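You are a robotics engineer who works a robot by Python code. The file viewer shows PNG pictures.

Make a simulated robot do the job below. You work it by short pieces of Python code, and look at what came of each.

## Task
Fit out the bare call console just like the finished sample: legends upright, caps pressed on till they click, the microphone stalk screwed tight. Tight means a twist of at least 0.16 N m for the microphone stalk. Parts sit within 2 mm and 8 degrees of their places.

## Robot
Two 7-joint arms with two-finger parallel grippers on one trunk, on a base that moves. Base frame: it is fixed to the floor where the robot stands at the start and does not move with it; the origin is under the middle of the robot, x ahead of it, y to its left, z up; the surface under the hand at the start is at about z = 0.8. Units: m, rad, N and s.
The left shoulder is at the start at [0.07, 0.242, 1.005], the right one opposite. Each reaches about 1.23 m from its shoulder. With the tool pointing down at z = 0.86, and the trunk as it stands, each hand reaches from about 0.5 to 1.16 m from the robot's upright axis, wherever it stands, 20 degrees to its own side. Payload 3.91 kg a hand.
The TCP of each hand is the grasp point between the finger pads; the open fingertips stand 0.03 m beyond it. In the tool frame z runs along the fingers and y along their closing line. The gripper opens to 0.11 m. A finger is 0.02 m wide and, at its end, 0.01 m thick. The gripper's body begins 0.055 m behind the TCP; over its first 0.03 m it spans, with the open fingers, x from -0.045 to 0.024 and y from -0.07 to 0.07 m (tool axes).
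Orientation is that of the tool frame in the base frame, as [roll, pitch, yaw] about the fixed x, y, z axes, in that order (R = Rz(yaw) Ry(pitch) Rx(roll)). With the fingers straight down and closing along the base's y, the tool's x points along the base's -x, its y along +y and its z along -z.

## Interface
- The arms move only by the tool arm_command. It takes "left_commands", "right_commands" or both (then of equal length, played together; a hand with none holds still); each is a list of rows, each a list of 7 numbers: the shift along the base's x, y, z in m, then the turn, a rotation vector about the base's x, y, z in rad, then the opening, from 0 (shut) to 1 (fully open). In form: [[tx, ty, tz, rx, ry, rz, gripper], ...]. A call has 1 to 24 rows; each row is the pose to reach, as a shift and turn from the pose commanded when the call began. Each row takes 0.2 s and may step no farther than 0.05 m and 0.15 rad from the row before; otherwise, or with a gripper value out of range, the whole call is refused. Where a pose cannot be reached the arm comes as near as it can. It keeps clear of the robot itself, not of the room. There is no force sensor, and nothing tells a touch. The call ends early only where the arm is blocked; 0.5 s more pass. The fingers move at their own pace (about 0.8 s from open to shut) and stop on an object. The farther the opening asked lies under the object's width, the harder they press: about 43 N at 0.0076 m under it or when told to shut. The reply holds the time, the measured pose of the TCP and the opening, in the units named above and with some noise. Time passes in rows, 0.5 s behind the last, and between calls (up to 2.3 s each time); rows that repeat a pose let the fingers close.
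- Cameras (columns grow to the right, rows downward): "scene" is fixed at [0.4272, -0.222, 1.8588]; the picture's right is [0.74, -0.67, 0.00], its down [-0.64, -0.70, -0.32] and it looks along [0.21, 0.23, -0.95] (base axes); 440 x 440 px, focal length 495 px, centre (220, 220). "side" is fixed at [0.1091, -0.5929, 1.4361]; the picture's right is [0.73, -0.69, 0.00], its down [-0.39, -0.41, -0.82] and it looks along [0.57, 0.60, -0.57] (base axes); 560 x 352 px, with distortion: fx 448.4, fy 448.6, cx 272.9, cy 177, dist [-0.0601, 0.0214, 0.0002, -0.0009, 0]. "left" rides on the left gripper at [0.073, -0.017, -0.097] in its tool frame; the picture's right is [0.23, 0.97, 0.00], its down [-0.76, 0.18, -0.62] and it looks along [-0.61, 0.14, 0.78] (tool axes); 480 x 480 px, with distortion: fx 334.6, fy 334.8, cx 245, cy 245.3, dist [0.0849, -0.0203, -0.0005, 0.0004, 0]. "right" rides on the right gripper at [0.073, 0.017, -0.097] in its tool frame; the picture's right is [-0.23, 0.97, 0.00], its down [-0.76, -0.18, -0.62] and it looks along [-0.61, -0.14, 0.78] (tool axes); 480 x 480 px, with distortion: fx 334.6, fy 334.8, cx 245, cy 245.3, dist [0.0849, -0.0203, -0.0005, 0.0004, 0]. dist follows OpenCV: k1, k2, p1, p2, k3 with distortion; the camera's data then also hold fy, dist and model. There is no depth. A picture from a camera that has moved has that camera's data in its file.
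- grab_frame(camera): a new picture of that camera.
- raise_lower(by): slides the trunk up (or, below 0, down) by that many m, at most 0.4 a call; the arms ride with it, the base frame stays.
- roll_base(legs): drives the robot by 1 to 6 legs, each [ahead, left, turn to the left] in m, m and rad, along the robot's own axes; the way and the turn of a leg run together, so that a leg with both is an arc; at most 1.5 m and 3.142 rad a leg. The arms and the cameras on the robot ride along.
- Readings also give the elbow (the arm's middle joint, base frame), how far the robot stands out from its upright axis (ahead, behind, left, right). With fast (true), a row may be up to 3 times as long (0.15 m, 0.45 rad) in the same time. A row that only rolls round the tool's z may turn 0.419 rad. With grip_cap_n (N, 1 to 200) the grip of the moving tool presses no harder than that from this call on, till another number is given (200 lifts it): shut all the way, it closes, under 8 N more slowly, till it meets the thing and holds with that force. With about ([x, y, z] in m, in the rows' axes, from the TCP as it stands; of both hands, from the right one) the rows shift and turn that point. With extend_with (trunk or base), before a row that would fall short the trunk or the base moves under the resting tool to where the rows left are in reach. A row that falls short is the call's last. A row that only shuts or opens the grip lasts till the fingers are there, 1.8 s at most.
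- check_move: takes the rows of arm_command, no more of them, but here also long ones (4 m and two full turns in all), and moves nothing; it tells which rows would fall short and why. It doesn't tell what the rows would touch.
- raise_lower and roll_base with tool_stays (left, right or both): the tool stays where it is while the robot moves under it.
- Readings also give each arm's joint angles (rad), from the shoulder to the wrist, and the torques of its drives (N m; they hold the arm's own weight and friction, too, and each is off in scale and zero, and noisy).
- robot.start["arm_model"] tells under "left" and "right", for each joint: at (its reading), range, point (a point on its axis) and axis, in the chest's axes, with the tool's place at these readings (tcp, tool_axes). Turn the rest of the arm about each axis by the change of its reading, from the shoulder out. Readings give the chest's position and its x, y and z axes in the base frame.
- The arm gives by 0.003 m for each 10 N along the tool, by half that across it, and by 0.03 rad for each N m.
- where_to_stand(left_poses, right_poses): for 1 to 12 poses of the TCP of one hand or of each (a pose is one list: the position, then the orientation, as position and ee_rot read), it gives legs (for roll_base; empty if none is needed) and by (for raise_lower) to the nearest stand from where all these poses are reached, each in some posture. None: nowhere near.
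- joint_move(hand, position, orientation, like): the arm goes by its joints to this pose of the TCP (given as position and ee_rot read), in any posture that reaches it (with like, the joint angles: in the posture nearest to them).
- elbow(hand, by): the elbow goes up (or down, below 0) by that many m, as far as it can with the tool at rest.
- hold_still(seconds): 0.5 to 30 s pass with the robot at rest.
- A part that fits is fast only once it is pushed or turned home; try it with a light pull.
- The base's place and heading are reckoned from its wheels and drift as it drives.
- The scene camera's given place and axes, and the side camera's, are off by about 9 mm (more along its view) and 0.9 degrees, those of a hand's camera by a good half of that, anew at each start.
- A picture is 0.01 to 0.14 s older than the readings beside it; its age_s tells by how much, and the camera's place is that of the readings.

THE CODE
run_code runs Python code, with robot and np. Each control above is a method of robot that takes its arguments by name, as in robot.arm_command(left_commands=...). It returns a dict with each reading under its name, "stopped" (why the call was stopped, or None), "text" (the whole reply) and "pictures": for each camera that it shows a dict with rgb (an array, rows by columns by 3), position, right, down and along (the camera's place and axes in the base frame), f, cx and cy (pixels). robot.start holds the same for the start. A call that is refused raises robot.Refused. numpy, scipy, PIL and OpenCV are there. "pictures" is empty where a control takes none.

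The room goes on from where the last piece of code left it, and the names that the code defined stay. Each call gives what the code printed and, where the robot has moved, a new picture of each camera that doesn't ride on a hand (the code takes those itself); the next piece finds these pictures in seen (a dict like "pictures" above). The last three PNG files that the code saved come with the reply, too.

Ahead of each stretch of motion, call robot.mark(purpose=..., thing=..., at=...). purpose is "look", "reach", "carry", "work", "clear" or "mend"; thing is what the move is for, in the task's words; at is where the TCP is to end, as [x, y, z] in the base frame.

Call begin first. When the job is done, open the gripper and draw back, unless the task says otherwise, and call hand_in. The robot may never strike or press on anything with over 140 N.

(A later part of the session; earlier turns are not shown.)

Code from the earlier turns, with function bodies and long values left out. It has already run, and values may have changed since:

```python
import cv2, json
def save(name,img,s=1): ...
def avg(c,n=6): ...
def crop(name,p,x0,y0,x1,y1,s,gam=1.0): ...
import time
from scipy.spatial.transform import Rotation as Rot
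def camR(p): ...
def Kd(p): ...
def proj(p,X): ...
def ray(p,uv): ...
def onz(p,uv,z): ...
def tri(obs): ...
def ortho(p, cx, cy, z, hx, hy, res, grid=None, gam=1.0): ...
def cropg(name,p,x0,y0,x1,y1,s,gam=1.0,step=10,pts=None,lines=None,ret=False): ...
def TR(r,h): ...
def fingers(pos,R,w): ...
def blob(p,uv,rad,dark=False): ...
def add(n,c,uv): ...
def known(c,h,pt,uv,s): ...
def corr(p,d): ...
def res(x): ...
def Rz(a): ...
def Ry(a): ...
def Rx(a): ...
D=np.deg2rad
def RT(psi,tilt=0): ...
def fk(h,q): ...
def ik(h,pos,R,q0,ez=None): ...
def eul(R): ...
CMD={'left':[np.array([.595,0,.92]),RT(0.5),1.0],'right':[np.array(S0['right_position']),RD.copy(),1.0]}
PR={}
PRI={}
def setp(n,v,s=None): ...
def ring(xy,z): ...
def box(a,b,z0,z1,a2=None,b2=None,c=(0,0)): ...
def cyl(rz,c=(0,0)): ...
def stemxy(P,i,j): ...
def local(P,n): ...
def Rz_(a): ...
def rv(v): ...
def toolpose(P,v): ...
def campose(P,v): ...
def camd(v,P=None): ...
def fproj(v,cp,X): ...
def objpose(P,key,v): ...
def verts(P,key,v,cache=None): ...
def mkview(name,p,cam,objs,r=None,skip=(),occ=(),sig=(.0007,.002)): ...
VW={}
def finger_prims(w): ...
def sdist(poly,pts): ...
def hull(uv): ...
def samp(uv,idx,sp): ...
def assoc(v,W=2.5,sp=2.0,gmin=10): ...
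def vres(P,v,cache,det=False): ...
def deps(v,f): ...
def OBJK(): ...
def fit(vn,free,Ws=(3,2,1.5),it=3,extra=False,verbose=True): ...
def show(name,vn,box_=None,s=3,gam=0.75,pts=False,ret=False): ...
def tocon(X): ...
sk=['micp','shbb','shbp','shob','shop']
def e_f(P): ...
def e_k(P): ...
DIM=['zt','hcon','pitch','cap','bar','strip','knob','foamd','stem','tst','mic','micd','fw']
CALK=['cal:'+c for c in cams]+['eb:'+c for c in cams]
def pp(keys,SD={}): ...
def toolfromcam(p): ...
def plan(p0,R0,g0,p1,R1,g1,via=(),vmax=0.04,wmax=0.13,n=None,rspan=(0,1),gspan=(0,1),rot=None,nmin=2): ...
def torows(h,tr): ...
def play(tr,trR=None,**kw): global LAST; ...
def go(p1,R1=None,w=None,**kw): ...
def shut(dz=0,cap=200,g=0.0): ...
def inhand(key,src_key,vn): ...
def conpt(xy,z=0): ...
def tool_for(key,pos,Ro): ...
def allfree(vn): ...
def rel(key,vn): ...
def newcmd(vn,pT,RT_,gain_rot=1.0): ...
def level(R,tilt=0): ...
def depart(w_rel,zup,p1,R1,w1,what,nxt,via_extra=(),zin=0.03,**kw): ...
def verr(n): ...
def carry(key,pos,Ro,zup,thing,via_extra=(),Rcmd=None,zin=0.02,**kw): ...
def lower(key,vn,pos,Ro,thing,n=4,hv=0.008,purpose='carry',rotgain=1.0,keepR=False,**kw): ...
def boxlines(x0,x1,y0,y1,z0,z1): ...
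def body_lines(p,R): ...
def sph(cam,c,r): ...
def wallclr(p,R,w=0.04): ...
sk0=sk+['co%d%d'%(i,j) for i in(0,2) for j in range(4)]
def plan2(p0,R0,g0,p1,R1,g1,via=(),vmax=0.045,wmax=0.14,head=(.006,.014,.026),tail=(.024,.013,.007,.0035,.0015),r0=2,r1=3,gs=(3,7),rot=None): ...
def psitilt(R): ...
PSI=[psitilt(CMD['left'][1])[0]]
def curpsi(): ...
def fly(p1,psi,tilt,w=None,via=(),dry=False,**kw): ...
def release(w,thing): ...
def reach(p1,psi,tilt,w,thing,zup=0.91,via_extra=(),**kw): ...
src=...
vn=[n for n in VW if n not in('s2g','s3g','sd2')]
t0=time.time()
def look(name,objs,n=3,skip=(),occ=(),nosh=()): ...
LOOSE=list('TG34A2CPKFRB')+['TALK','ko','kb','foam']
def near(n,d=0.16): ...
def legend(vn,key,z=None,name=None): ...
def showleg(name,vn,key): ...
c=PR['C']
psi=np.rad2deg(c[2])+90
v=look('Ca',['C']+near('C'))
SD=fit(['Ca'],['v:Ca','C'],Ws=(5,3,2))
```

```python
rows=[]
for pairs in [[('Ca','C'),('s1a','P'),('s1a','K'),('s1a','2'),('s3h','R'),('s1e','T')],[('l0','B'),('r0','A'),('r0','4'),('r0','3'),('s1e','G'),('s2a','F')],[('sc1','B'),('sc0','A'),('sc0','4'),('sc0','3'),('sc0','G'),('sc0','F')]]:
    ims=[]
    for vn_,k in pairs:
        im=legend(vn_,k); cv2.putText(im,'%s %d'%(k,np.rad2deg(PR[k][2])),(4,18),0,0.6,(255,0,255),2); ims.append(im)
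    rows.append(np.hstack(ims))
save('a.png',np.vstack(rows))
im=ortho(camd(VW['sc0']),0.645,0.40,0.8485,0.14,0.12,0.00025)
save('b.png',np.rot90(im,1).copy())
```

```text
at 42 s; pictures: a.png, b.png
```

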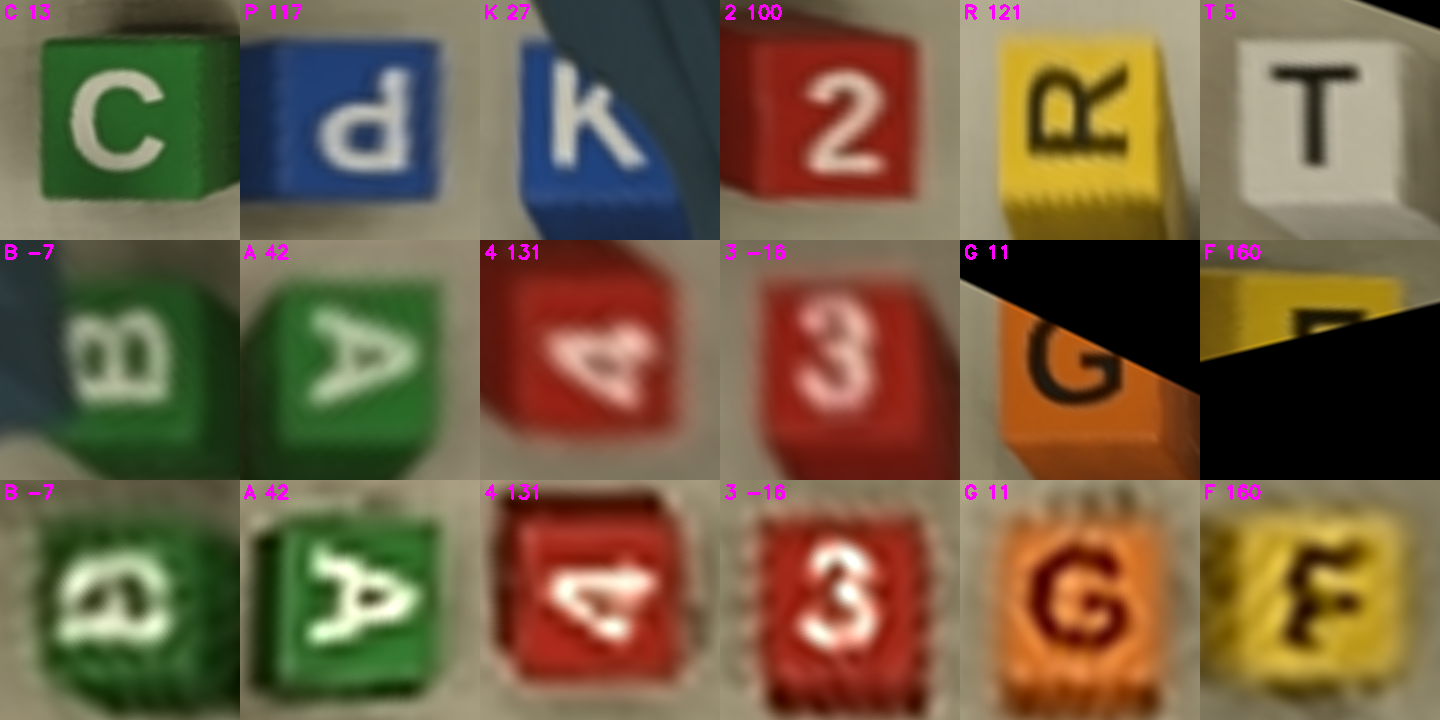

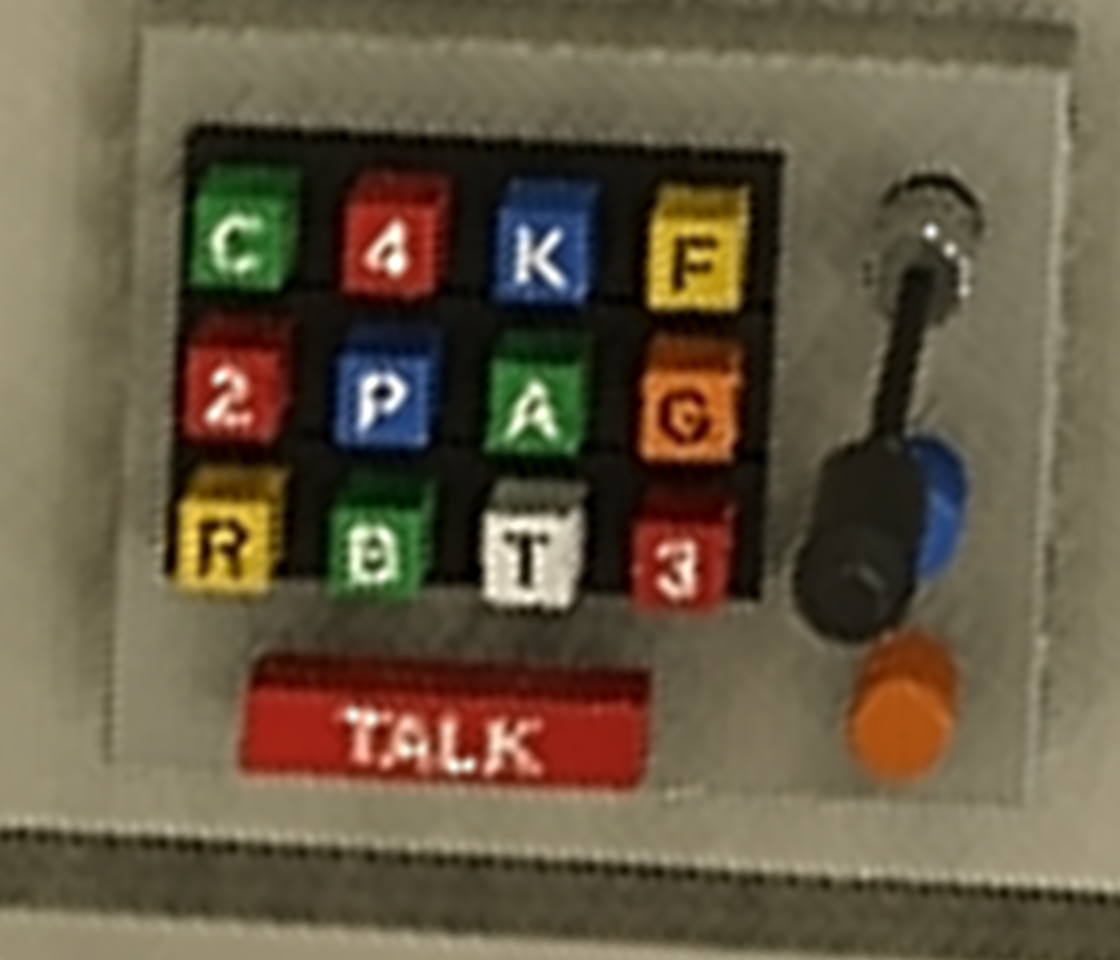

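```python
for k,d in {'P':180,'R':90,'B':90,'A':-90,'4':90}.items():
    PR[k][2]+=D(d); m,s=PRI[k]; m[2]+=D(d)
SLOT={k:(i,j) for i,row in enumerate(['C4KF','2PAG','RBT3']) for j,k in enumerate(row)}
TIP=0.0325
def grasp_pose(k,psi,tilt,hz=0.0025,xoff=0.0):
    "the pads' centre line passes through the part 7 mm above the table; the lowest finger corner stays hz above it"
    R=RT(psi,tilt); a=D(abs(tilt)); ztip=hz+0.0095*np.sin(a); s=(0.0075-ztip)/np.cos(a)
    c=np.array([PR[k][0],PR[k][1],PR['zt'][0]+0.0075])+xoff*np.array([np.cos(D(psi)),np.sin(D(psi)),0])
    return c-R[:,2]*(TIP-s),R
def verrv(vn):
    p,R=toolpose(PR,VW[vn]); return p-VW[vn]['cmd'][0]
def pick(k,vn,psi,tilt,thing,w=0.032,wobj=0.0215,cap=200,hz=0.0025,xoff=0.0,n=5):
    pT,R=grasp_pose(k,psi,tilt,hz,xoff); p1=pT-verrv(vn)*[0.6,0.6,0.4]
    robot.mark(purpose='reach',thing=thing,at=p1.tolist())
    p0,R0,g0=CMD['left']; tr=plan(p0,R0,g0,p1,R,w/0.11,n=n,via=[p1+(p0-p1)*[0.1,0.1,0.6]],rspan=(0,0.6))
    r=play(tr+[(p1,R,0.0)],grip_cap_n=cap); PSI[0]=psi
    assert wobj-0.004<r['left_grip_width']<wobj+0.001,r['left_grip_width']
    setp(k+'@g',PR[k],[.004,.004,.1][:len(PR[k])])
    v=look(k+'b',[k+'@g']+near(k)); fit([k+'b'],['v:'+k+'b',k+'@g'],Ws=(5,3,2)); verr(k+'b'); inhand(k+'@h',k+'@g',k+'b')
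    LOOSE.remove(k); return v
v=pick('C','Ca',np.rad2deg(PR['C'][2])+90,0,'green C cap'); show('a.png','Cb',(150,120,350,300),6)
PLACED=[]
SK=sk+['co%d%d'%(i,j) for i in range(3) for j in range(4)]
def hover(k,xy,z,psi,tilt,thing,zup=0.905,via_extra=(),bias=np.array([.4,-.4,-.3])*1e-3,**kw):
    R=RT(psi,tilt); pT=conpt(xy,z)-R@PR[k+'@h'][:3]-bias; p0=CMD['left'][0]
    robot.mark(purpose='carry',thing=thing,at=pT.tolist())
    return fly(pT,psi,tilt,via=[[p0[0],p0[1],zup]]+list(via_extra)+[[pT[0],pT[1],max(zup,pT[2]+0.02)]],**kw)
def conlook(name,k,Ws=(5,3,2),free_h=False,extra=[]):
    skp=SK+['st%d%d'%SLOT[q] for q in PLACED if q in SLOT]
    v=look(name,([k+'@h'] if k else [])+['con']+[q+'@c' for q in PLACED]+['s1@c','s2@c','s3@c']+extra,skip=skp,nosh={'s1@c','s2@c','s3@c'})
    SD=fit([name],['v:'+name]+([k+'@h'] if free_h else []),Ws=Ws); verr(name)
    if free_h: pp([k+'@h'],SD)
    return v
cyd=np.rad2deg(PR['con'][2]); xy=stemxy(PR,*SLOT['C'])
hover('C',xy,0.019,cyd+90,0,'green C cap')
v=conlook('Cc','C',free_h=True); print(xy); rel('C@h','Cc'); show('b.png','Cc')
```

```text
Cb t 43.8 meas-cmd [ 0.6  1.3 -0.5] w 0.021 tq [52.33, -4.09, 15.54, -4.72, 0.28, -0.64, -0.64] elbz 1.2198
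Cb C@g:46/0.21 TALK:138/0.10
  err Cb [ 0.82  0.87 -0.49] [2.4 4.6 3.4]
C@h [ 0.75 -0.11 34.97] [[0.006, -1.0, -0.003], [-1.0, -0.006, 0.004], [-0.004, 0.003, -1.0]]
  rows 11 wall 0.1253
Cc t 46.4 meas-cmd [-1.7  0.1  0.3] w 0.021 tq [55.65, 1.63, 16.44, -5.6, 0.39, -0.67, -0.75] elbz 1.2295
Cc C@h:47/0.12 con:179/0.34 s2@c:86/0.23 s3@c:129/0.29
  err Cc [-0.43 -0.21 -0.02] [ 3.1 -0.7  3.3]
C@h [ 0.98 -0.12 34.84  1.85 -0.11 -0.07] +- [ 0.25  0.22  0.34 16.68 19.87 12.31]
[0.03799711 0.05699567]
rel C@h Cc [37.19 57.01 19.4 ] [-0.01 -0.36 -0.17]
at 46 s; pictures: scene, side, a.png, b.png
```

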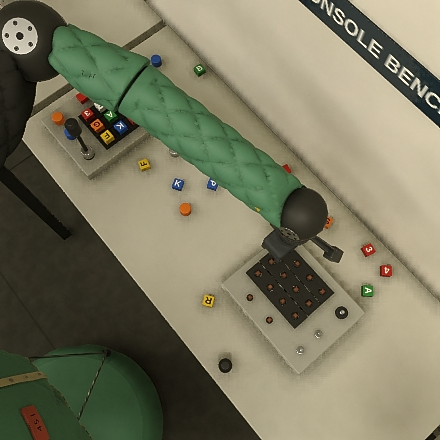

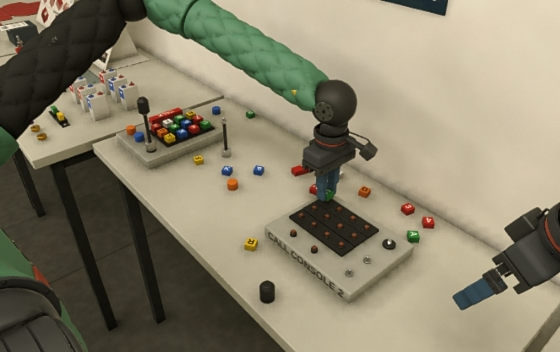

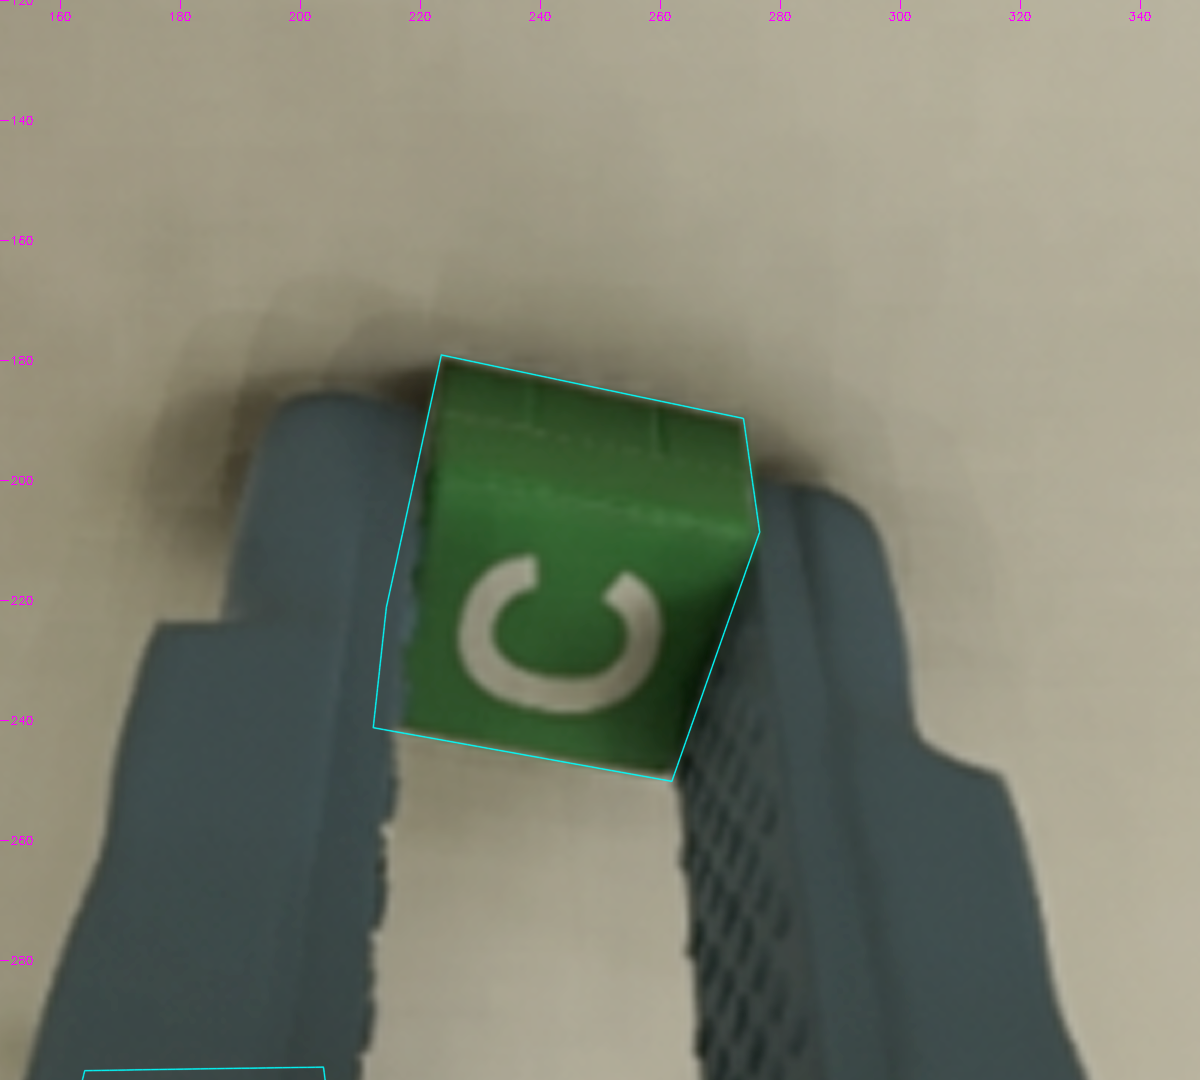

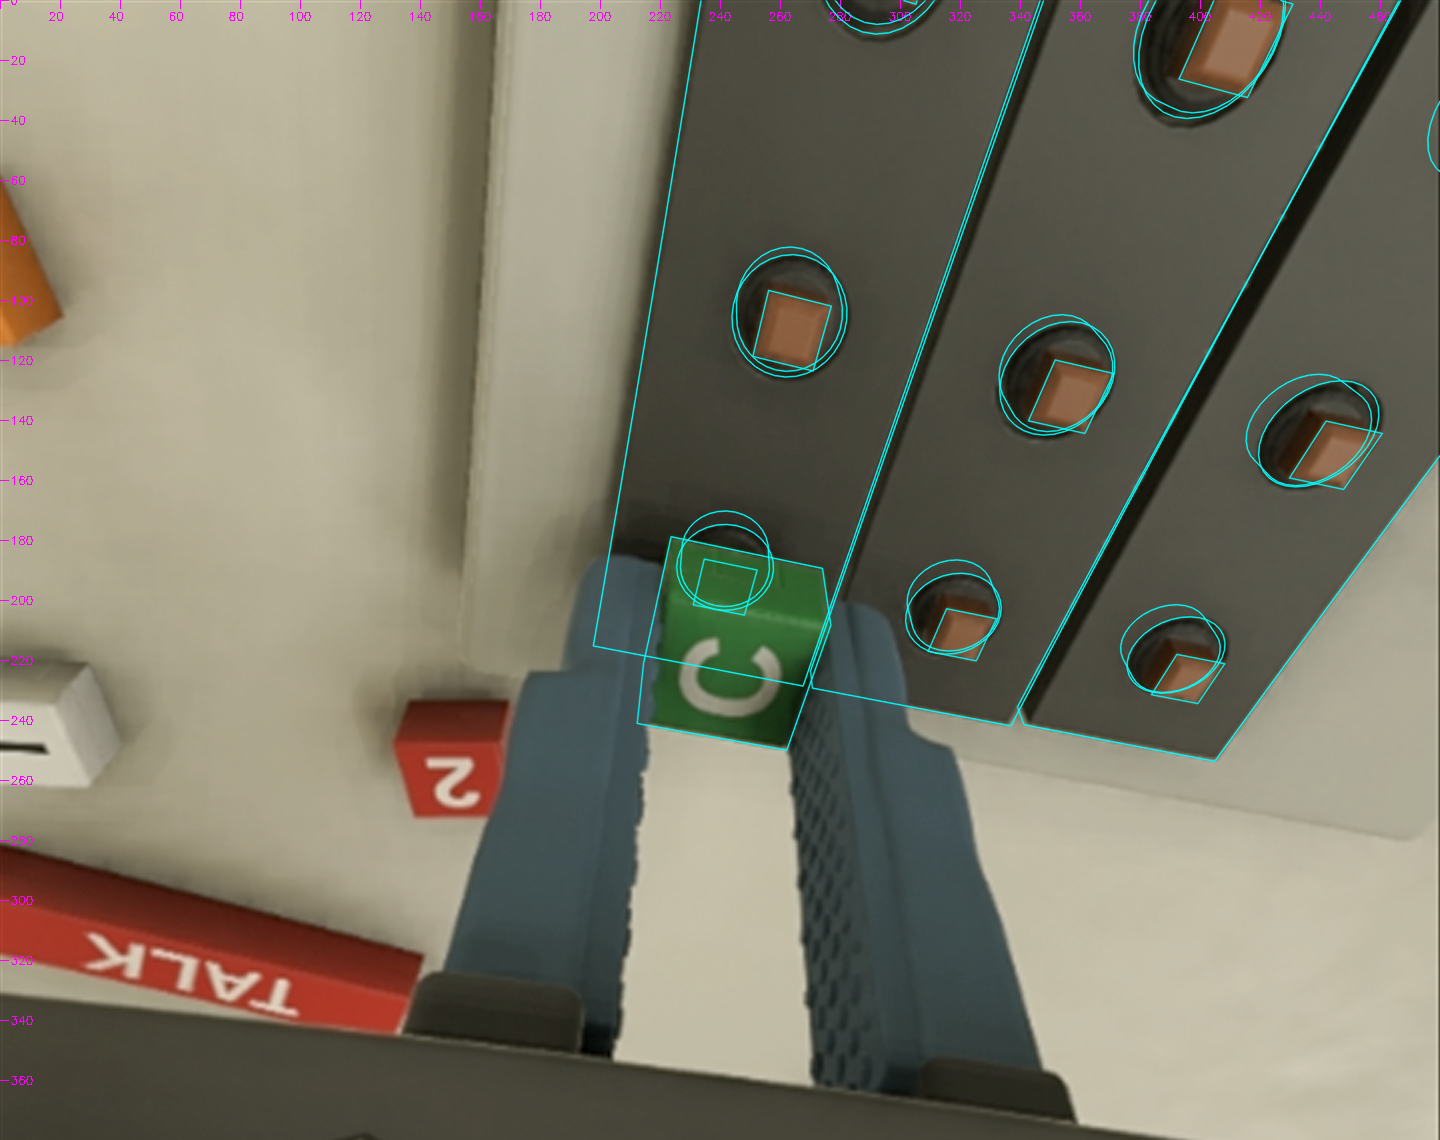

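```python
def force(r0,r1):
    q=np.array(r1['left_joint angles']); p,R,pts,ax=fk('left',q); tip=p+R[:,2]*0.03
    J=np.cross(ax,tip-pts); dt=np.array(r1['left_joint torques'])-np.array(r0['left_joint torques'])
    w=1/np.array([1,1,.7,.7,.25,.25,.1]); F=np.linalg.lstsq(J*w[:,None],-dt*w,rcond=None)[0]; print('  F',F.round(1)); return F
def insert(k,vn,xy,z,thing,zs=(),purpose='work',**kw):
    "centre over the stem, then go straight down through the heights zs to z (console frame, the part's underside)"
    v=VW[vn]; po,_=objpose(PR,k+'@h',v); p0,R0,g0=CMD['left']
    tr=[(v['cmd'][0]+conpt(xy,zz)-po,R0,g0) for zz in list(zs)+[z]]
    robot.mark(purpose=purpose,thing=thing,at=tr[-1][0].tolist()); return play(tr,**kw)
rH=LAST
r=insert('C','Cc',xy,0.0055,'green C cap',zs=(.017,.014,.011,.008)); force(rH,r)
v=conlook('Cd','C',free_h=True); rel('C@h','Cd'); show('a.png','Cd',(130,80,400,300),5)
```

```text
F [-1.8  2.1  8.6]
Cd t 47.6 meas-cmd [-0.6 -0.7  2. ] w 0.021 tq [50.59, -1.86, 13.01, -5.43, 0.14, -0.98, -0.69] elbz 1.2231
Cd C@h:21/0.10 con:200/0.37 s2@c:78/0.39 s3@c:127/0.18
  err Cd [-0.38 -0.92  2.16] [ 3.1 -2.9  4.1]
C@h [ 0.96 -0.09 34.87  1.64 -0.38 -1.36] +- [ 0.57  0.32  0.72 17.01 19.91 15.01]
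rel C@h Cd [38.14 56.33  7.66] [ 0.02 -0.48 -0.05]
at 48 s; pictures: scene, side, a.png
```

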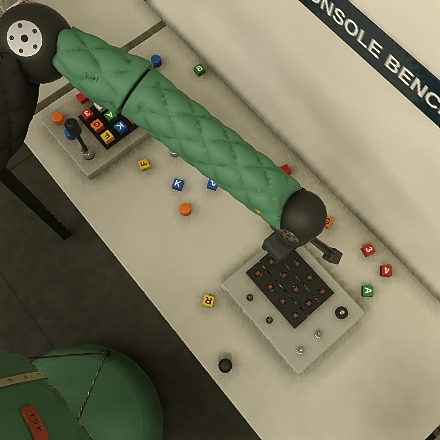

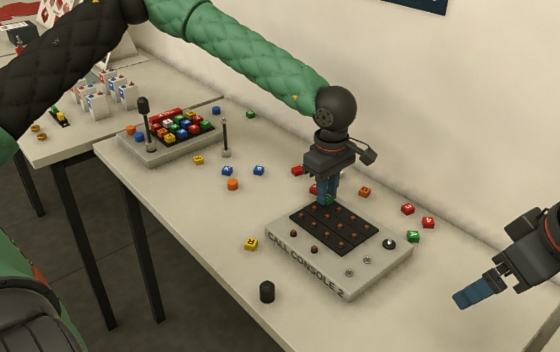

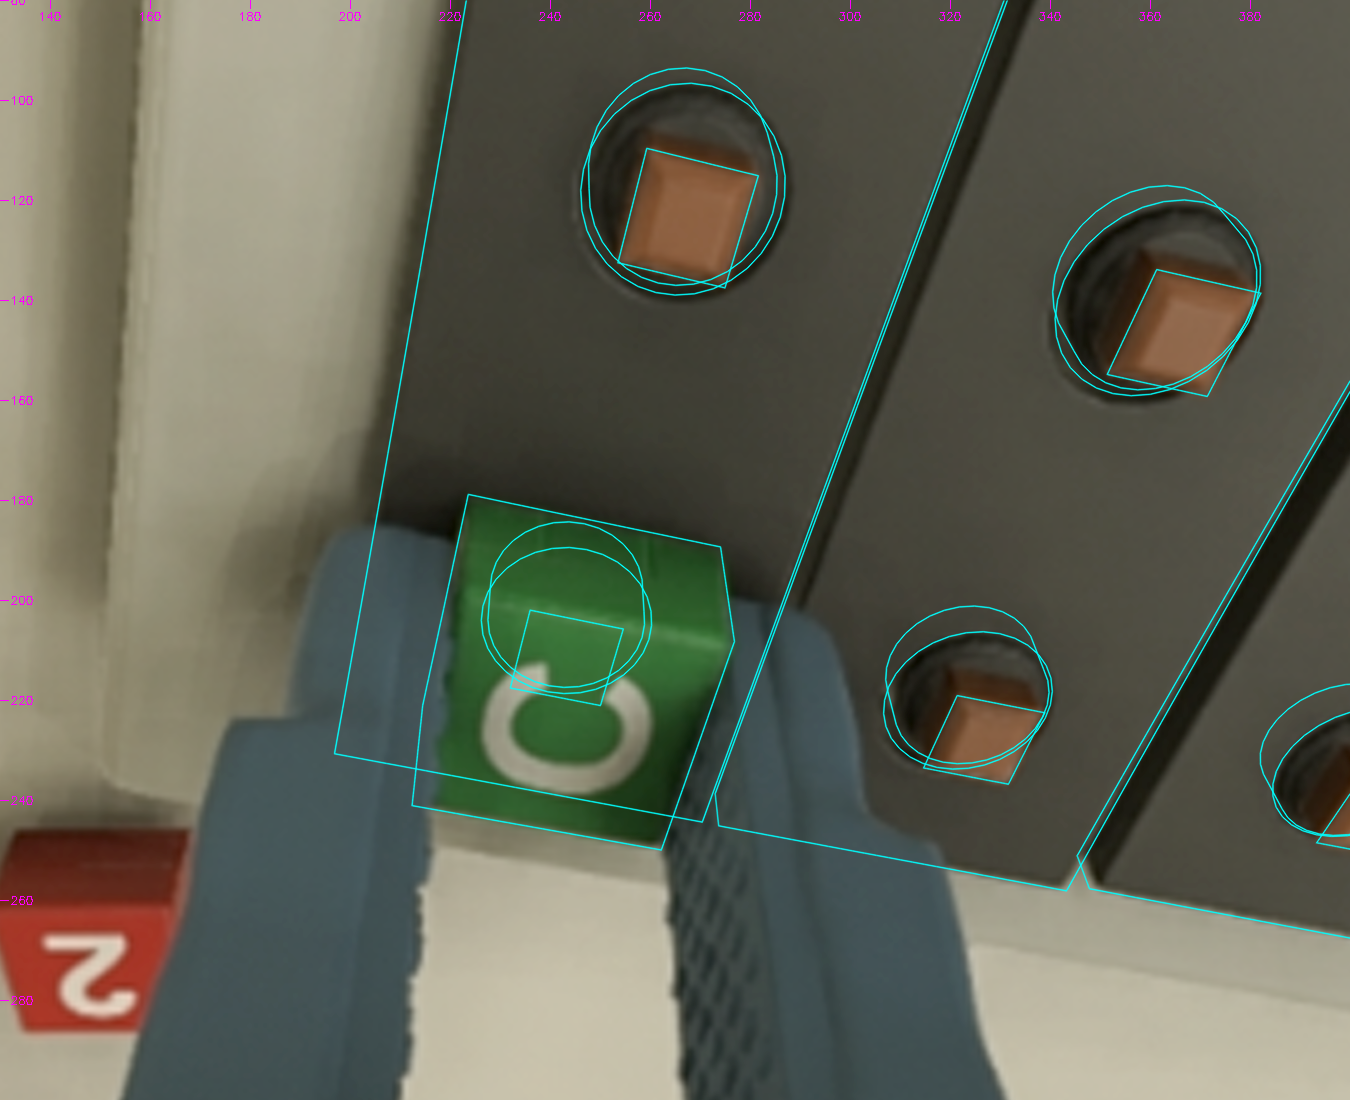

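```python
def push(dzs,thing,purpose='work',**kw):
    p0,R0,g0=CMD['left']; tr=[(p0+[0,0,d],R0,g0) for d in dzs]
    robot.mark(purpose=purpose,thing=thing,at=tr[-1][0].tolist()); return play(tr,**kw)
r=push([-.002,-.004],'green C cap'); force(rH,r)
v=conlook('Ce','C',free_h=True); rel('C@h','Ce'); show('a.png','Ce',(130,80,400,300),5)
```

```text
F [-2.5  4.1 15.3]
Ce t 48.2 meas-cmd [-0.8 -0.1  4.8] w 0.021 tq [46.02, -3.02, 10.93, -4.08, 0.01, -1.48, -0.81] elbz 1.2218
Ce C@h:20/0.08 con:193/0.38 s2@c:77/0.40 s3@c:127/0.18
  err Ce [-0.38 -0.51  5.02] [ 3.6 -0.4  3.9]
C@h [ 0.89 -0.07 34.96  1.11 -0.34 -0.79] +- [ 0.59  0.38  0.74 17.09 19.91 15.13]
rel C@h Ce [38.01 56.81  6.42] [ 0.03 -0.3  -0.09]
at 48 s; pictures: scene, side, a.png
```

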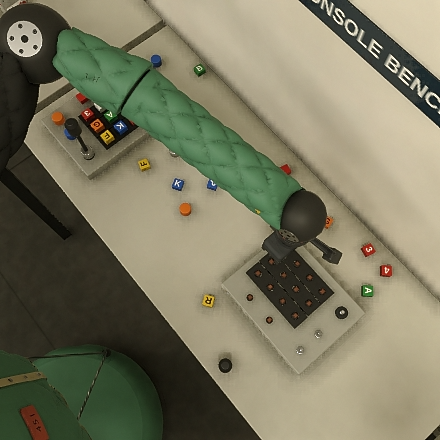

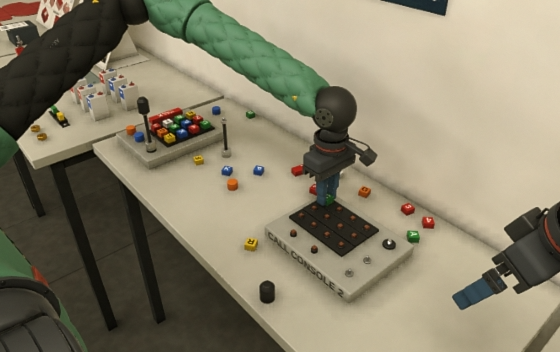

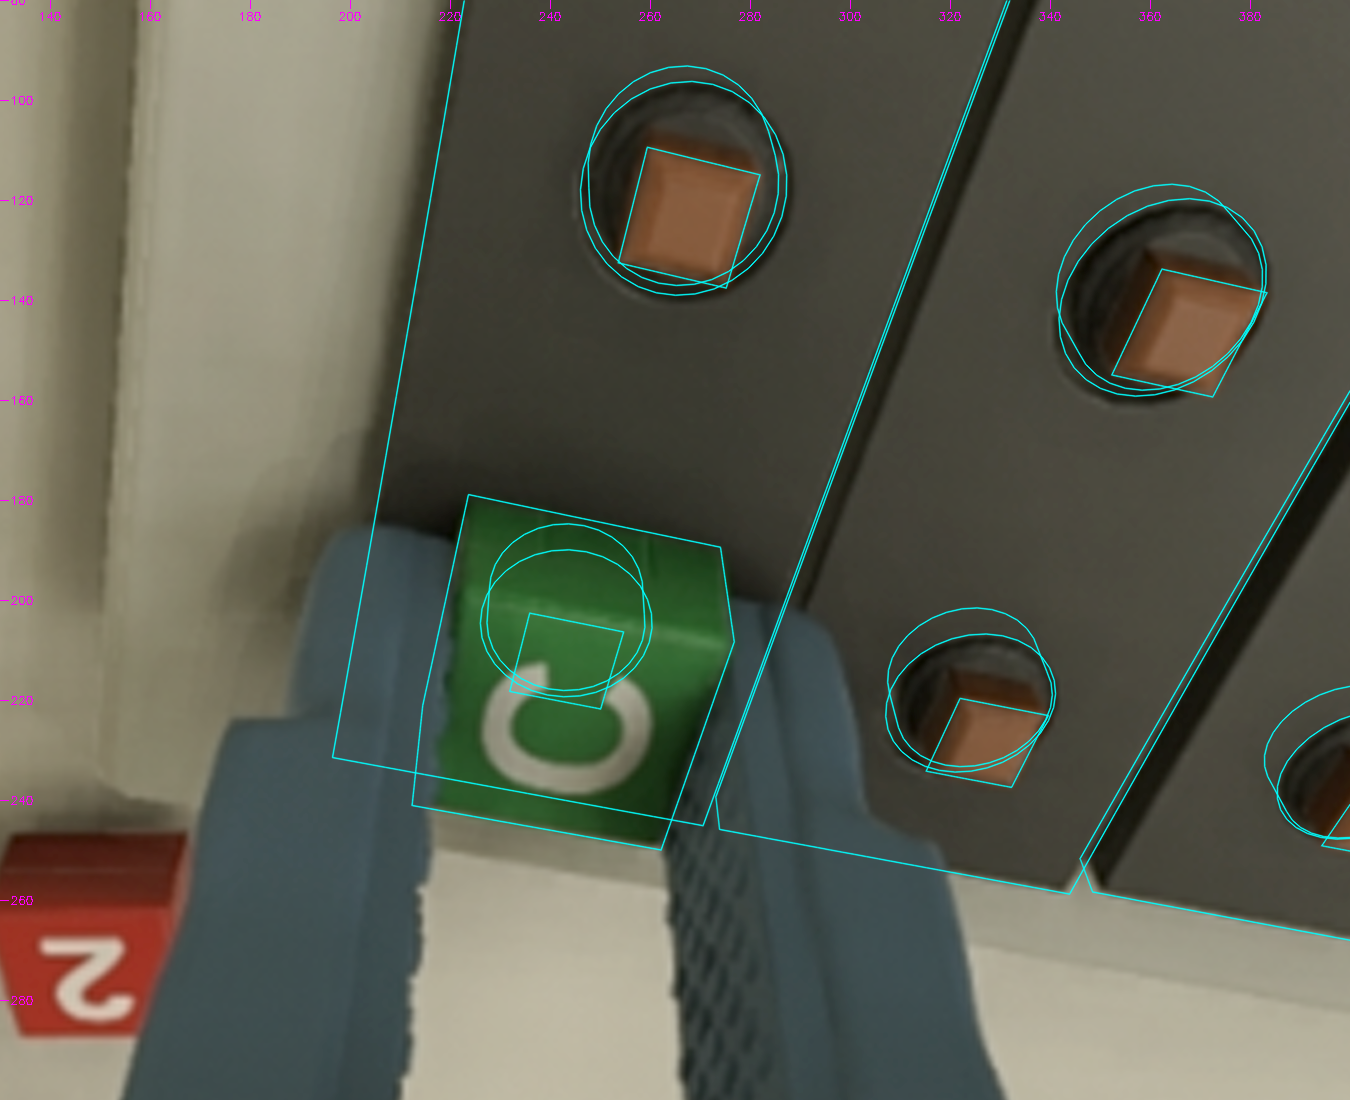

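```python
r=push([-.0025],'green C cap'); force(rH,r)
v=conlook('Cf','C'); e,_=rel('C@h','Cf'); ez=verrv('Cf')[2]
r=push([ez*0.6,ez+0.0013],'green C cap'); force(rH,r)
v=conlook('Cg','C',free_h=True); rel('C@h','Cg'); show('a.png','Cg',(130,80,400,300),5)
```

```text
F [-2.8  4.5 22.5]
Cf t 48.8 meas-cmd [-0.7 -0.   7.3] w 0.021 tq [41.48, -3.84, 7.76, -2.47, -0.06, -1.64, -0.69] elbz 1.2201
Cf C@h:21/0.09 con:200/0.34 s2@c:77/0.47 s3@c:127/0.17
  err Cf [-0.38 -0.46  7.51] [ 2.5 -0.7  3.5]
rel C@h Cf [38.02 56.82  6.42] [-0.03 -0.32 -0.11]
  F [-1.7  2.2 -0.2]
Cg t 49.4 meas-cmd [-0.7 -0.1 -1.5] w 0.021 tq [56.03, 0.17, 17.48, -6.23, -0.09, -1.08, -0.74] elbz 1.2197
Cg C@h:20/0.09 con:191/0.38 s2@c:77/0.40 s3@c:127/0.17
  err Cg [-0.32 -0.47 -1.32] [3.5 1.4 2.9]
C@h [ 0.88 -0.06 34.95  1.74 -0.32 -1.52] +- [ 0.59  0.38  0.74 17.06 19.91 15.09]
rel C@h Cg [37.98 56.85  6.4 ] [ 0.02 -0.23 -0.11]
at 49 s; pictures: scene, side, a.png
```

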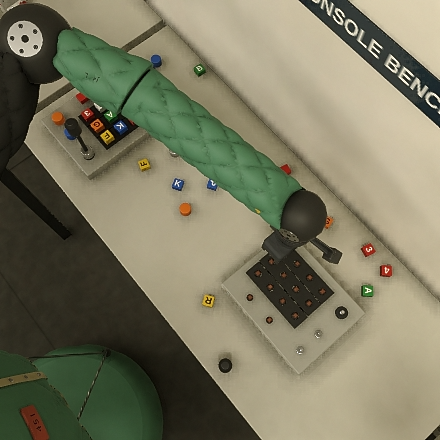

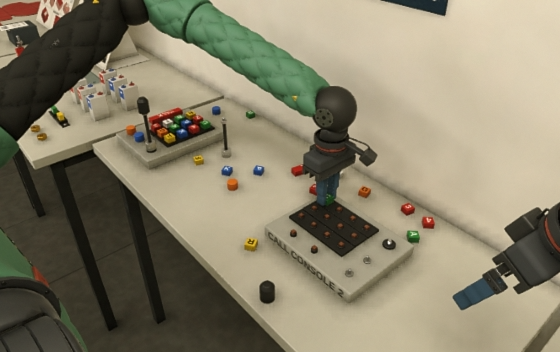

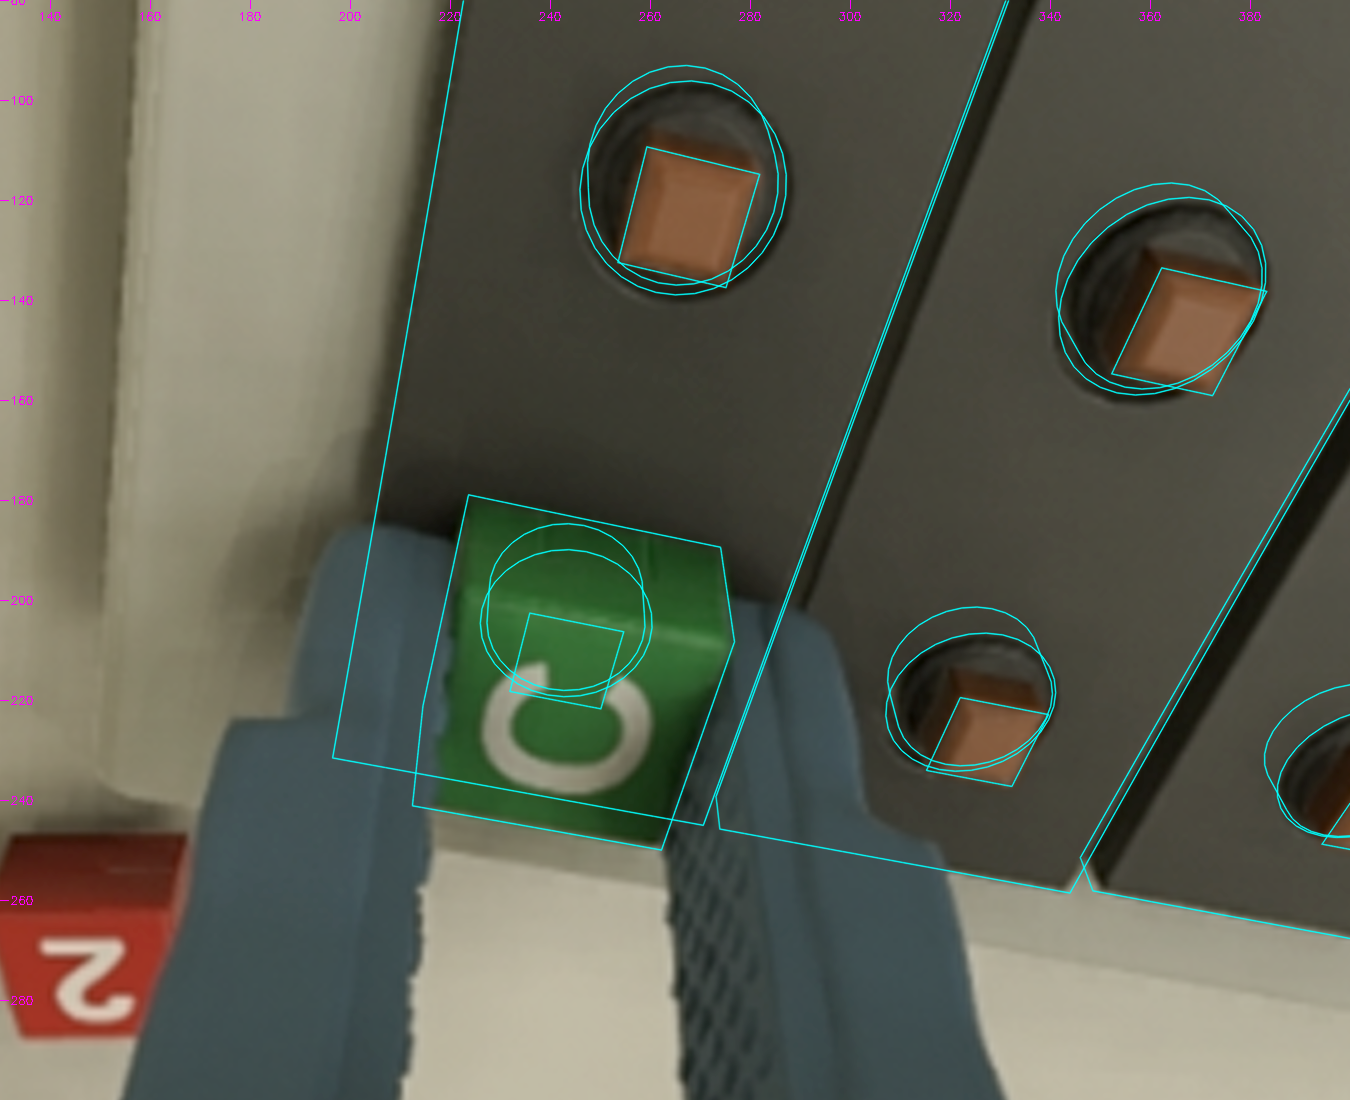

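```python
r=push([0.0011],'green C cap'); force(rH,r)
v=conlook('Ch','C',free_h=True); rel('C@h','Ch')
```

```text
F [-0.8  0.9 -6.2]
Ch t 49.9 meas-cmd [-0.7 -0.1 -2.6] w 0.021 tq [58.98, 2.1, 20.3, -7.01, 0.02, -0.77, -0.63] elbz 1.221
Ch C@h:21/0.08 con:196/0.38 s2@c:76/0.43 s3@c:127/0.20
  err Ch [-0.33 -0.45 -2.44] [2.7 1.2 2.9]
C@h [ 0.92 -0.05 34.91  2.   -0.31 -1.85] +- [ 0.58  0.35  0.73 17.03 19.91 15.04]
rel C@h Ch [37.98 56.81  6.42] [-0.03 -0.26 -0.09]
at 50 s; pictures: scene, side
```

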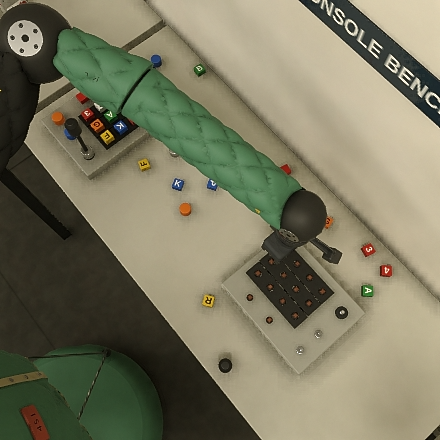

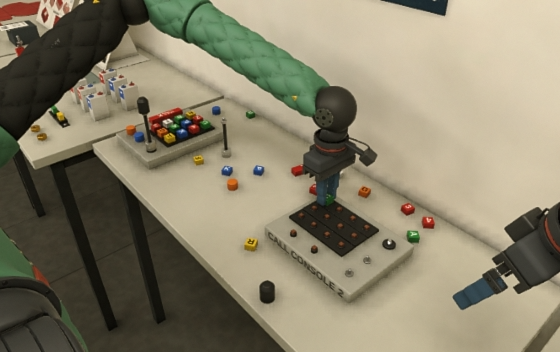

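```python
OBS={'stalk':(0.7105,0.2305,0.909,0.008),'mic':(0.553,0.345,0.978,0.015)}
def gboxes(w): return [((-.011,.011),(-w/2-.011,w/2+.011),(0.005,.036)),((-.013,.013),(-w/2-.02,w/2+.02),(-.055,.01)),((-.026,.026),(-.06,.06),(-.125,-.055)),((-.046,0),(-.03,.03),(-.125,-.055)),((0.03,.106),(-.037,.003),(-.128,-.08))]
def obsclr(p,R,w,obs=None):
    best=1
    for x,y,zt_,r in (obs or OBS).values():
        X=(np.c_[np.full(15,x),np.full(15,y),np.linspace(0.82,zt_-r*0.5,15)]-p)@R
        for b in gboxes(w):
            b=np.array(b); d=np.linalg.norm(np.maximum(0,np.maximum(b[:,0]-X,X-b[:,1])),axis=1).min()-r; best=min(best,d)
    return best
def fly(p1,psi,tilt,w=None,via=(),dry=False,minclr=0.006,**kw):
    p0,R0,g0=CMD['left']; ps0,t0=curpsi(); ak={k:kw.pop(k) for k in['grip_cap_n'] if k in kw}
    E=RT(ps0,t0).T@R0; ew=Rot.from_matrix(E).as_rotvec(); rf=kw.pop('rotf',None)
    rot=lambda u: (RT(ps0+(psi-ps0)*u,t0+(tilt-t0)*u) if rf is None else RT(*rf(u)))@rv(ew*(1-u))
    tr=plan2(p0,R0,g0,np.array(p1,float),RT(psi,tilt),g0 if w is None else w/0.11,via=via,rot=rot,**kw)
    full=[(p0,R0,g0)]+tr; mid=[((a[0]+b[0])/2,Rot.from_matrix([a[1],b[1]]).mean().as_matrix(),b[2]) for a,b in zip(full[:-1],full[1:])]
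    wc=min(wallclr(p,R) for p,R,g in tr+mid); oc=min(obsclr(p,R,max(g*0.11,0.03)) for p,R,g in tr+mid); print('  rows',len(tr),'wall',round(wc,4),'obst',round(oc,4))
    if dry: return tr
    assert wc>0.004 and oc>minclr
    r=play(tr,**ak); PSI[0]=psi; return r
def placed(k,xy,z=0.0064):
    PLACED.append(k); setp(k+'@c',[xy[0],xy[1],z,0,0,0],[.0005,.0005,.001,.005,.005,.02])
NAME={'C':'green C cap','K':'blue K cap','2':'red 2 cap','T':'white T cap','G':'orange G cap','3':'red 3 cap','B':'green B cap','F':'yellow F cap','P':'blue P cap','A':'green A cap','R':'yellow R cap','4':'red 4 cap','TALK':'red TALK bar','ko':'orange knob','kb':'blue knob','foam':'black microphone head','stalk':'microphone stalk'}
def psi_of(k,approx):
    t=np.rad2deg(PR[k][2]); return t+90*round((approx-t)/90)
def approach(k,approx,tilt=0,w=0.036,zup=0.905,dz=0.03,img='a.png',**kw):
    psi=psi_of(k,approx) if len(PR[k])>2 else approx; pT,R=grasp_pose(k,psi,tilt); print('  grasp clr',round(wallclr(pT,R),4),round(obsclr(pT,R,w),4))
    reach(pT+[0,0,dz],psi,tilt,w,NAME[k],zup=zup,**kw); old=PR[k].copy()
    v=look(k+'a',[k]+near(k)); SD=fit([k+'a'],['v:'+k+'a',k],Ws=(5,3,2)); verr(k+'a'); print('  moved',((PR[k]-old)*1e3).round(1))
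    showleg(img,k+'a',k)
release(0.028,NAME['C']); placed('C',xy)
approach('K',117)
```

```text
grasp clr 0.1733 0.0132
  rows 14 wall 0.1251 obst 0.0169
Ka t 53.8 meas-cmd [0.3 1.  0.6] w 0.0361 tq [46.65, -11.27, 15.71, -4.19, 0.27, -0.71, -0.63] elbz 1.2292
Ka K:85/0.17 P:27/0.51 F:27/0.44 ko:96/0.16
  err Ka [1.15 0.32 0.37] [-4.9  0.6 -3.9]
  moved [-0.  -0.1 -3.1]
at 54 s; pictures: scene, side, a.png
```

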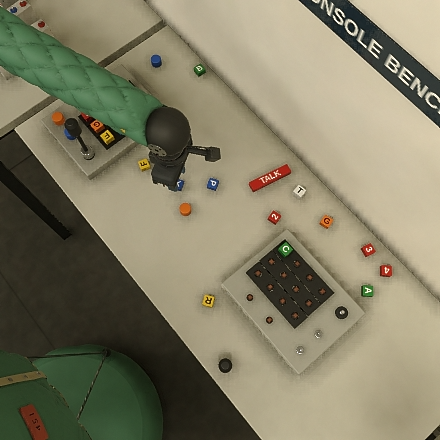

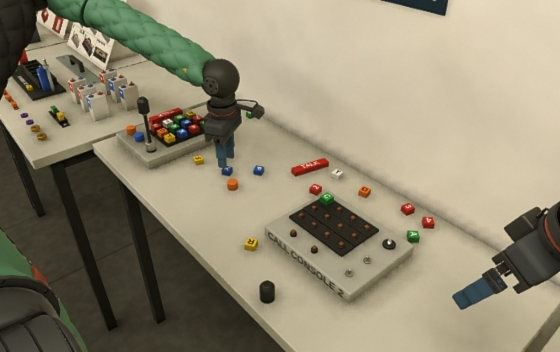

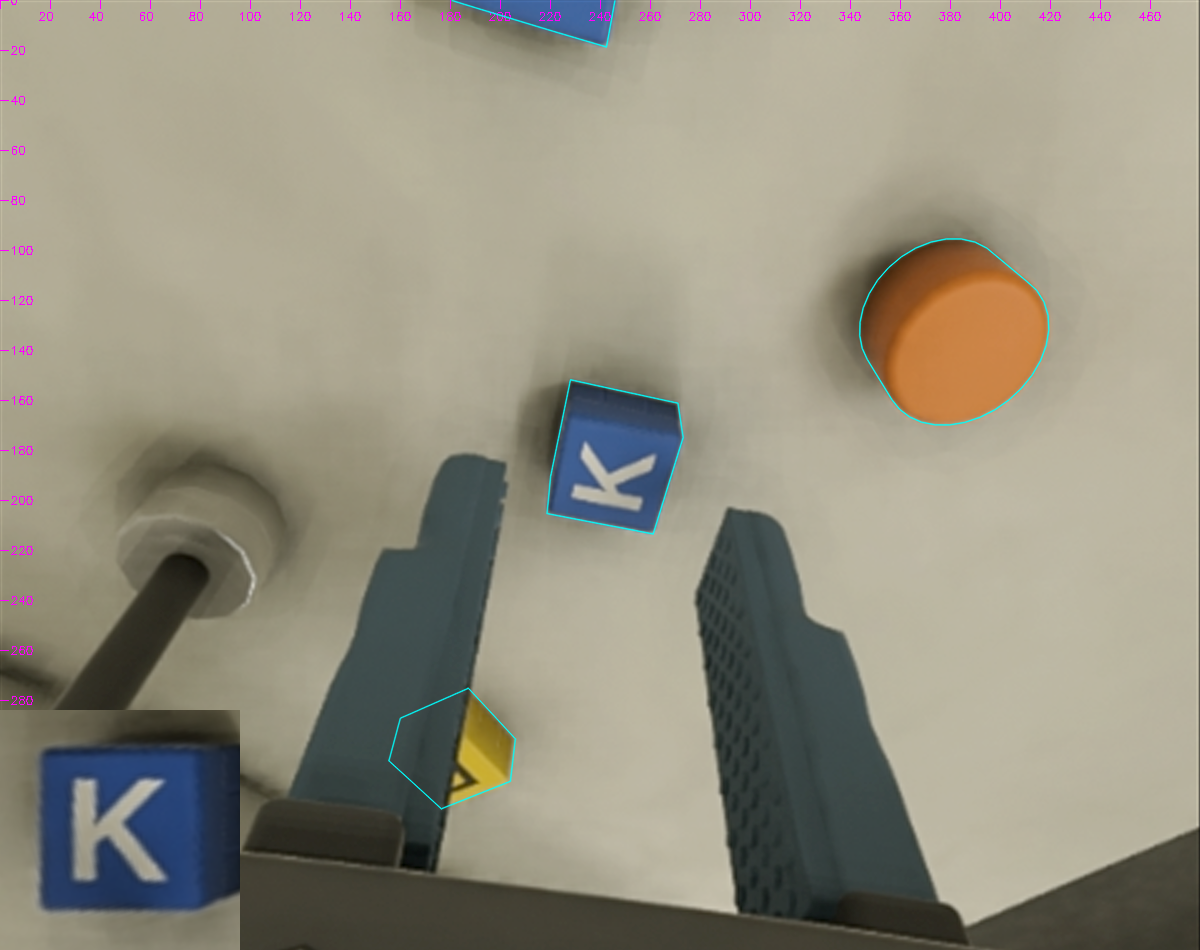

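```python
def seat(k,xy,zh=0.019,zseat=0.0064,over=0.0065,tol=0.0035,img='a.png',ztop=0.0128):
    global rH
    rH=LAST; v=conlook(k+'c',k,free_h=True); e,a=rel(k+'@h',k+'c')
    ok=np.hypot(*(e[:2]-xy))<tol and abs(e[2]-zh)<0.004 and abs((np.rad2deg(a[2])+45)%90-45)<2.5 and np.abs(a[:2]).max()<0.04
    if not ok: show(img,k+'c'); raise RuntimeError('hover is off')
    r=insert(k,k+'c',xy,zseat-over,NAME[k],zs=(ztop+.0035,ztop+.0007,ztop-.002,zseat+.001,zseat-over/2)); F=force(rH,r)
    v=conlook(k+'d',k,Ws=(7,4,2),free_h=True); e,a=rel(k+'@h',k+'d')
    if abs(e[2]-zseat)>0.0007: show(img,k+'d'); raise RuntimeError('not home')
    ez=verrv(k+'d')[2]; r=push([ez*0.6,ez+0.0022],NAME[k]); F=force(rH,r)
    v=conlook(k+'e',k,free_h=True); e2,a=rel(k+'@h',k+'e'); show(img,k+'e',s=2)
    if abs(e2[2]-e[2])>0.0005: raise RuntimeError('came up')
    print(k,'HOLDS')
def do(k,tilt,psi_place,**kw):
    psi=psi_of(k,curpsi()[0]); pick(k,k+'a',psi,tilt,NAME[k])
    turn=(np.rad2deg(PR[k+'@g'][2])+psi_place-psi-cyd+180)%360-180; print('  legend after turn',round(turn,2)); assert abs(turn)<4
    xy=stemxy(PR,*SLOT[k]); hover(k,xy,0.019,psi_place,tilt,NAME[k],**kw); seat(k,xy)
do('K',0,cyd+90)
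```

```text
Kb t 55.6 meas-cmd [-0.7 -1.4  0.3] w 0.0207 tq [47.55, -11.24, 15.0, -3.31, 0.23, -0.74, -0.63] elbz 1.2096
Kb K@g:44/0.15 P:43/0.28 ko:113/0.22
  err Kb [ 1.37 -1.1   1.24] [ 0.1  4.3 -0.7]
K@h [-1.33 -0.04 36.1 ] [[0.002, -1.0, -0.002], [-1.0, -0.002, 0.004], [-0.004, 0.002, -1.0]]
  legend after turn -0.14
  rows 16 wall 0.1263 obst 0.0139
Kc t 59.1 meas-cmd [0.5 1.  0.9] w 0.0207 tq [54.72, 2.69, 16.0, -6.42, 0.2, -0.71, -0.67] elbz 1.2162
Kc K@h:34/0.27 con:232/0.37 C@c:21/0.27 s1@c:49/0.12 s2@c:122/0.14 s3@c:141/0.53
  err Kc [1.26 0.58 0.75] [3.1 0.2 1.1]
K@h [-0.66 -0.22 35.24 -1.98 -1.21  2.81] +- [ 0.38  0.35  0.63 18.38 19.88 14.32]
rel K@h Kc [ 38.97 -18.53  20.91] [ 0.13 -0.08 -0.19]
  F [ 3.7  1.  17.9]
Kd t 60.4 meas-cmd [1.7 0.5 7.8] w 0.0207 tq [42.6, -1.92, 8.67, -0.65, 1.01, -0.8, -0.64] elbz 1.2063
Kd K@h:16/0.19 con:235/0.46 C@c:19/0.24 s1@c:52/0.11 s2@c:107/0.18 s3@c:147/0.35
  err Kd [ 1.62 -0.2   8.19] [ 1.6 -1.9  2.5]
K@h [-1.48 -0.04 35.98 -1.88  0.34  2.34] +- [ 0.64  1.    0.78 18.7  19.92 17.95]
rel K@h Kd [ 38.29 -18.98   6.61] [-0.04 -0.21 -0.08]
  F [ 3.2  2.4 -5.3]
Ke t 61.2 meas-cmd [ 1.7  0.2 -2.8] w 0.0207 tq [58.39, 0.84, 19.63, -5.37, 0.84, -1.13, -0.7] elbz 1.2121
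Ke K@h:16/0.17 con:229/0.46 C@c:17/0.31 s1@c:52/0.10 s2@c:107/0.17 s3@c:148/0.36
  err Ke [ 1.71 -0.28 -2.14] [ 3.8 -0.1  2.3]
K@h [-1.48 -0.04 35.98 -1.94  0.33  2.41] +- [ 0.64  1.    0.78 18.65 19.92 17.87]
rel K@h Ke [ 38.32 -18.99   6.67] [ 0.08 -0.09 -0.1 ]
K HOLDS
at 61 s; pictures: scene, side, a.png
```

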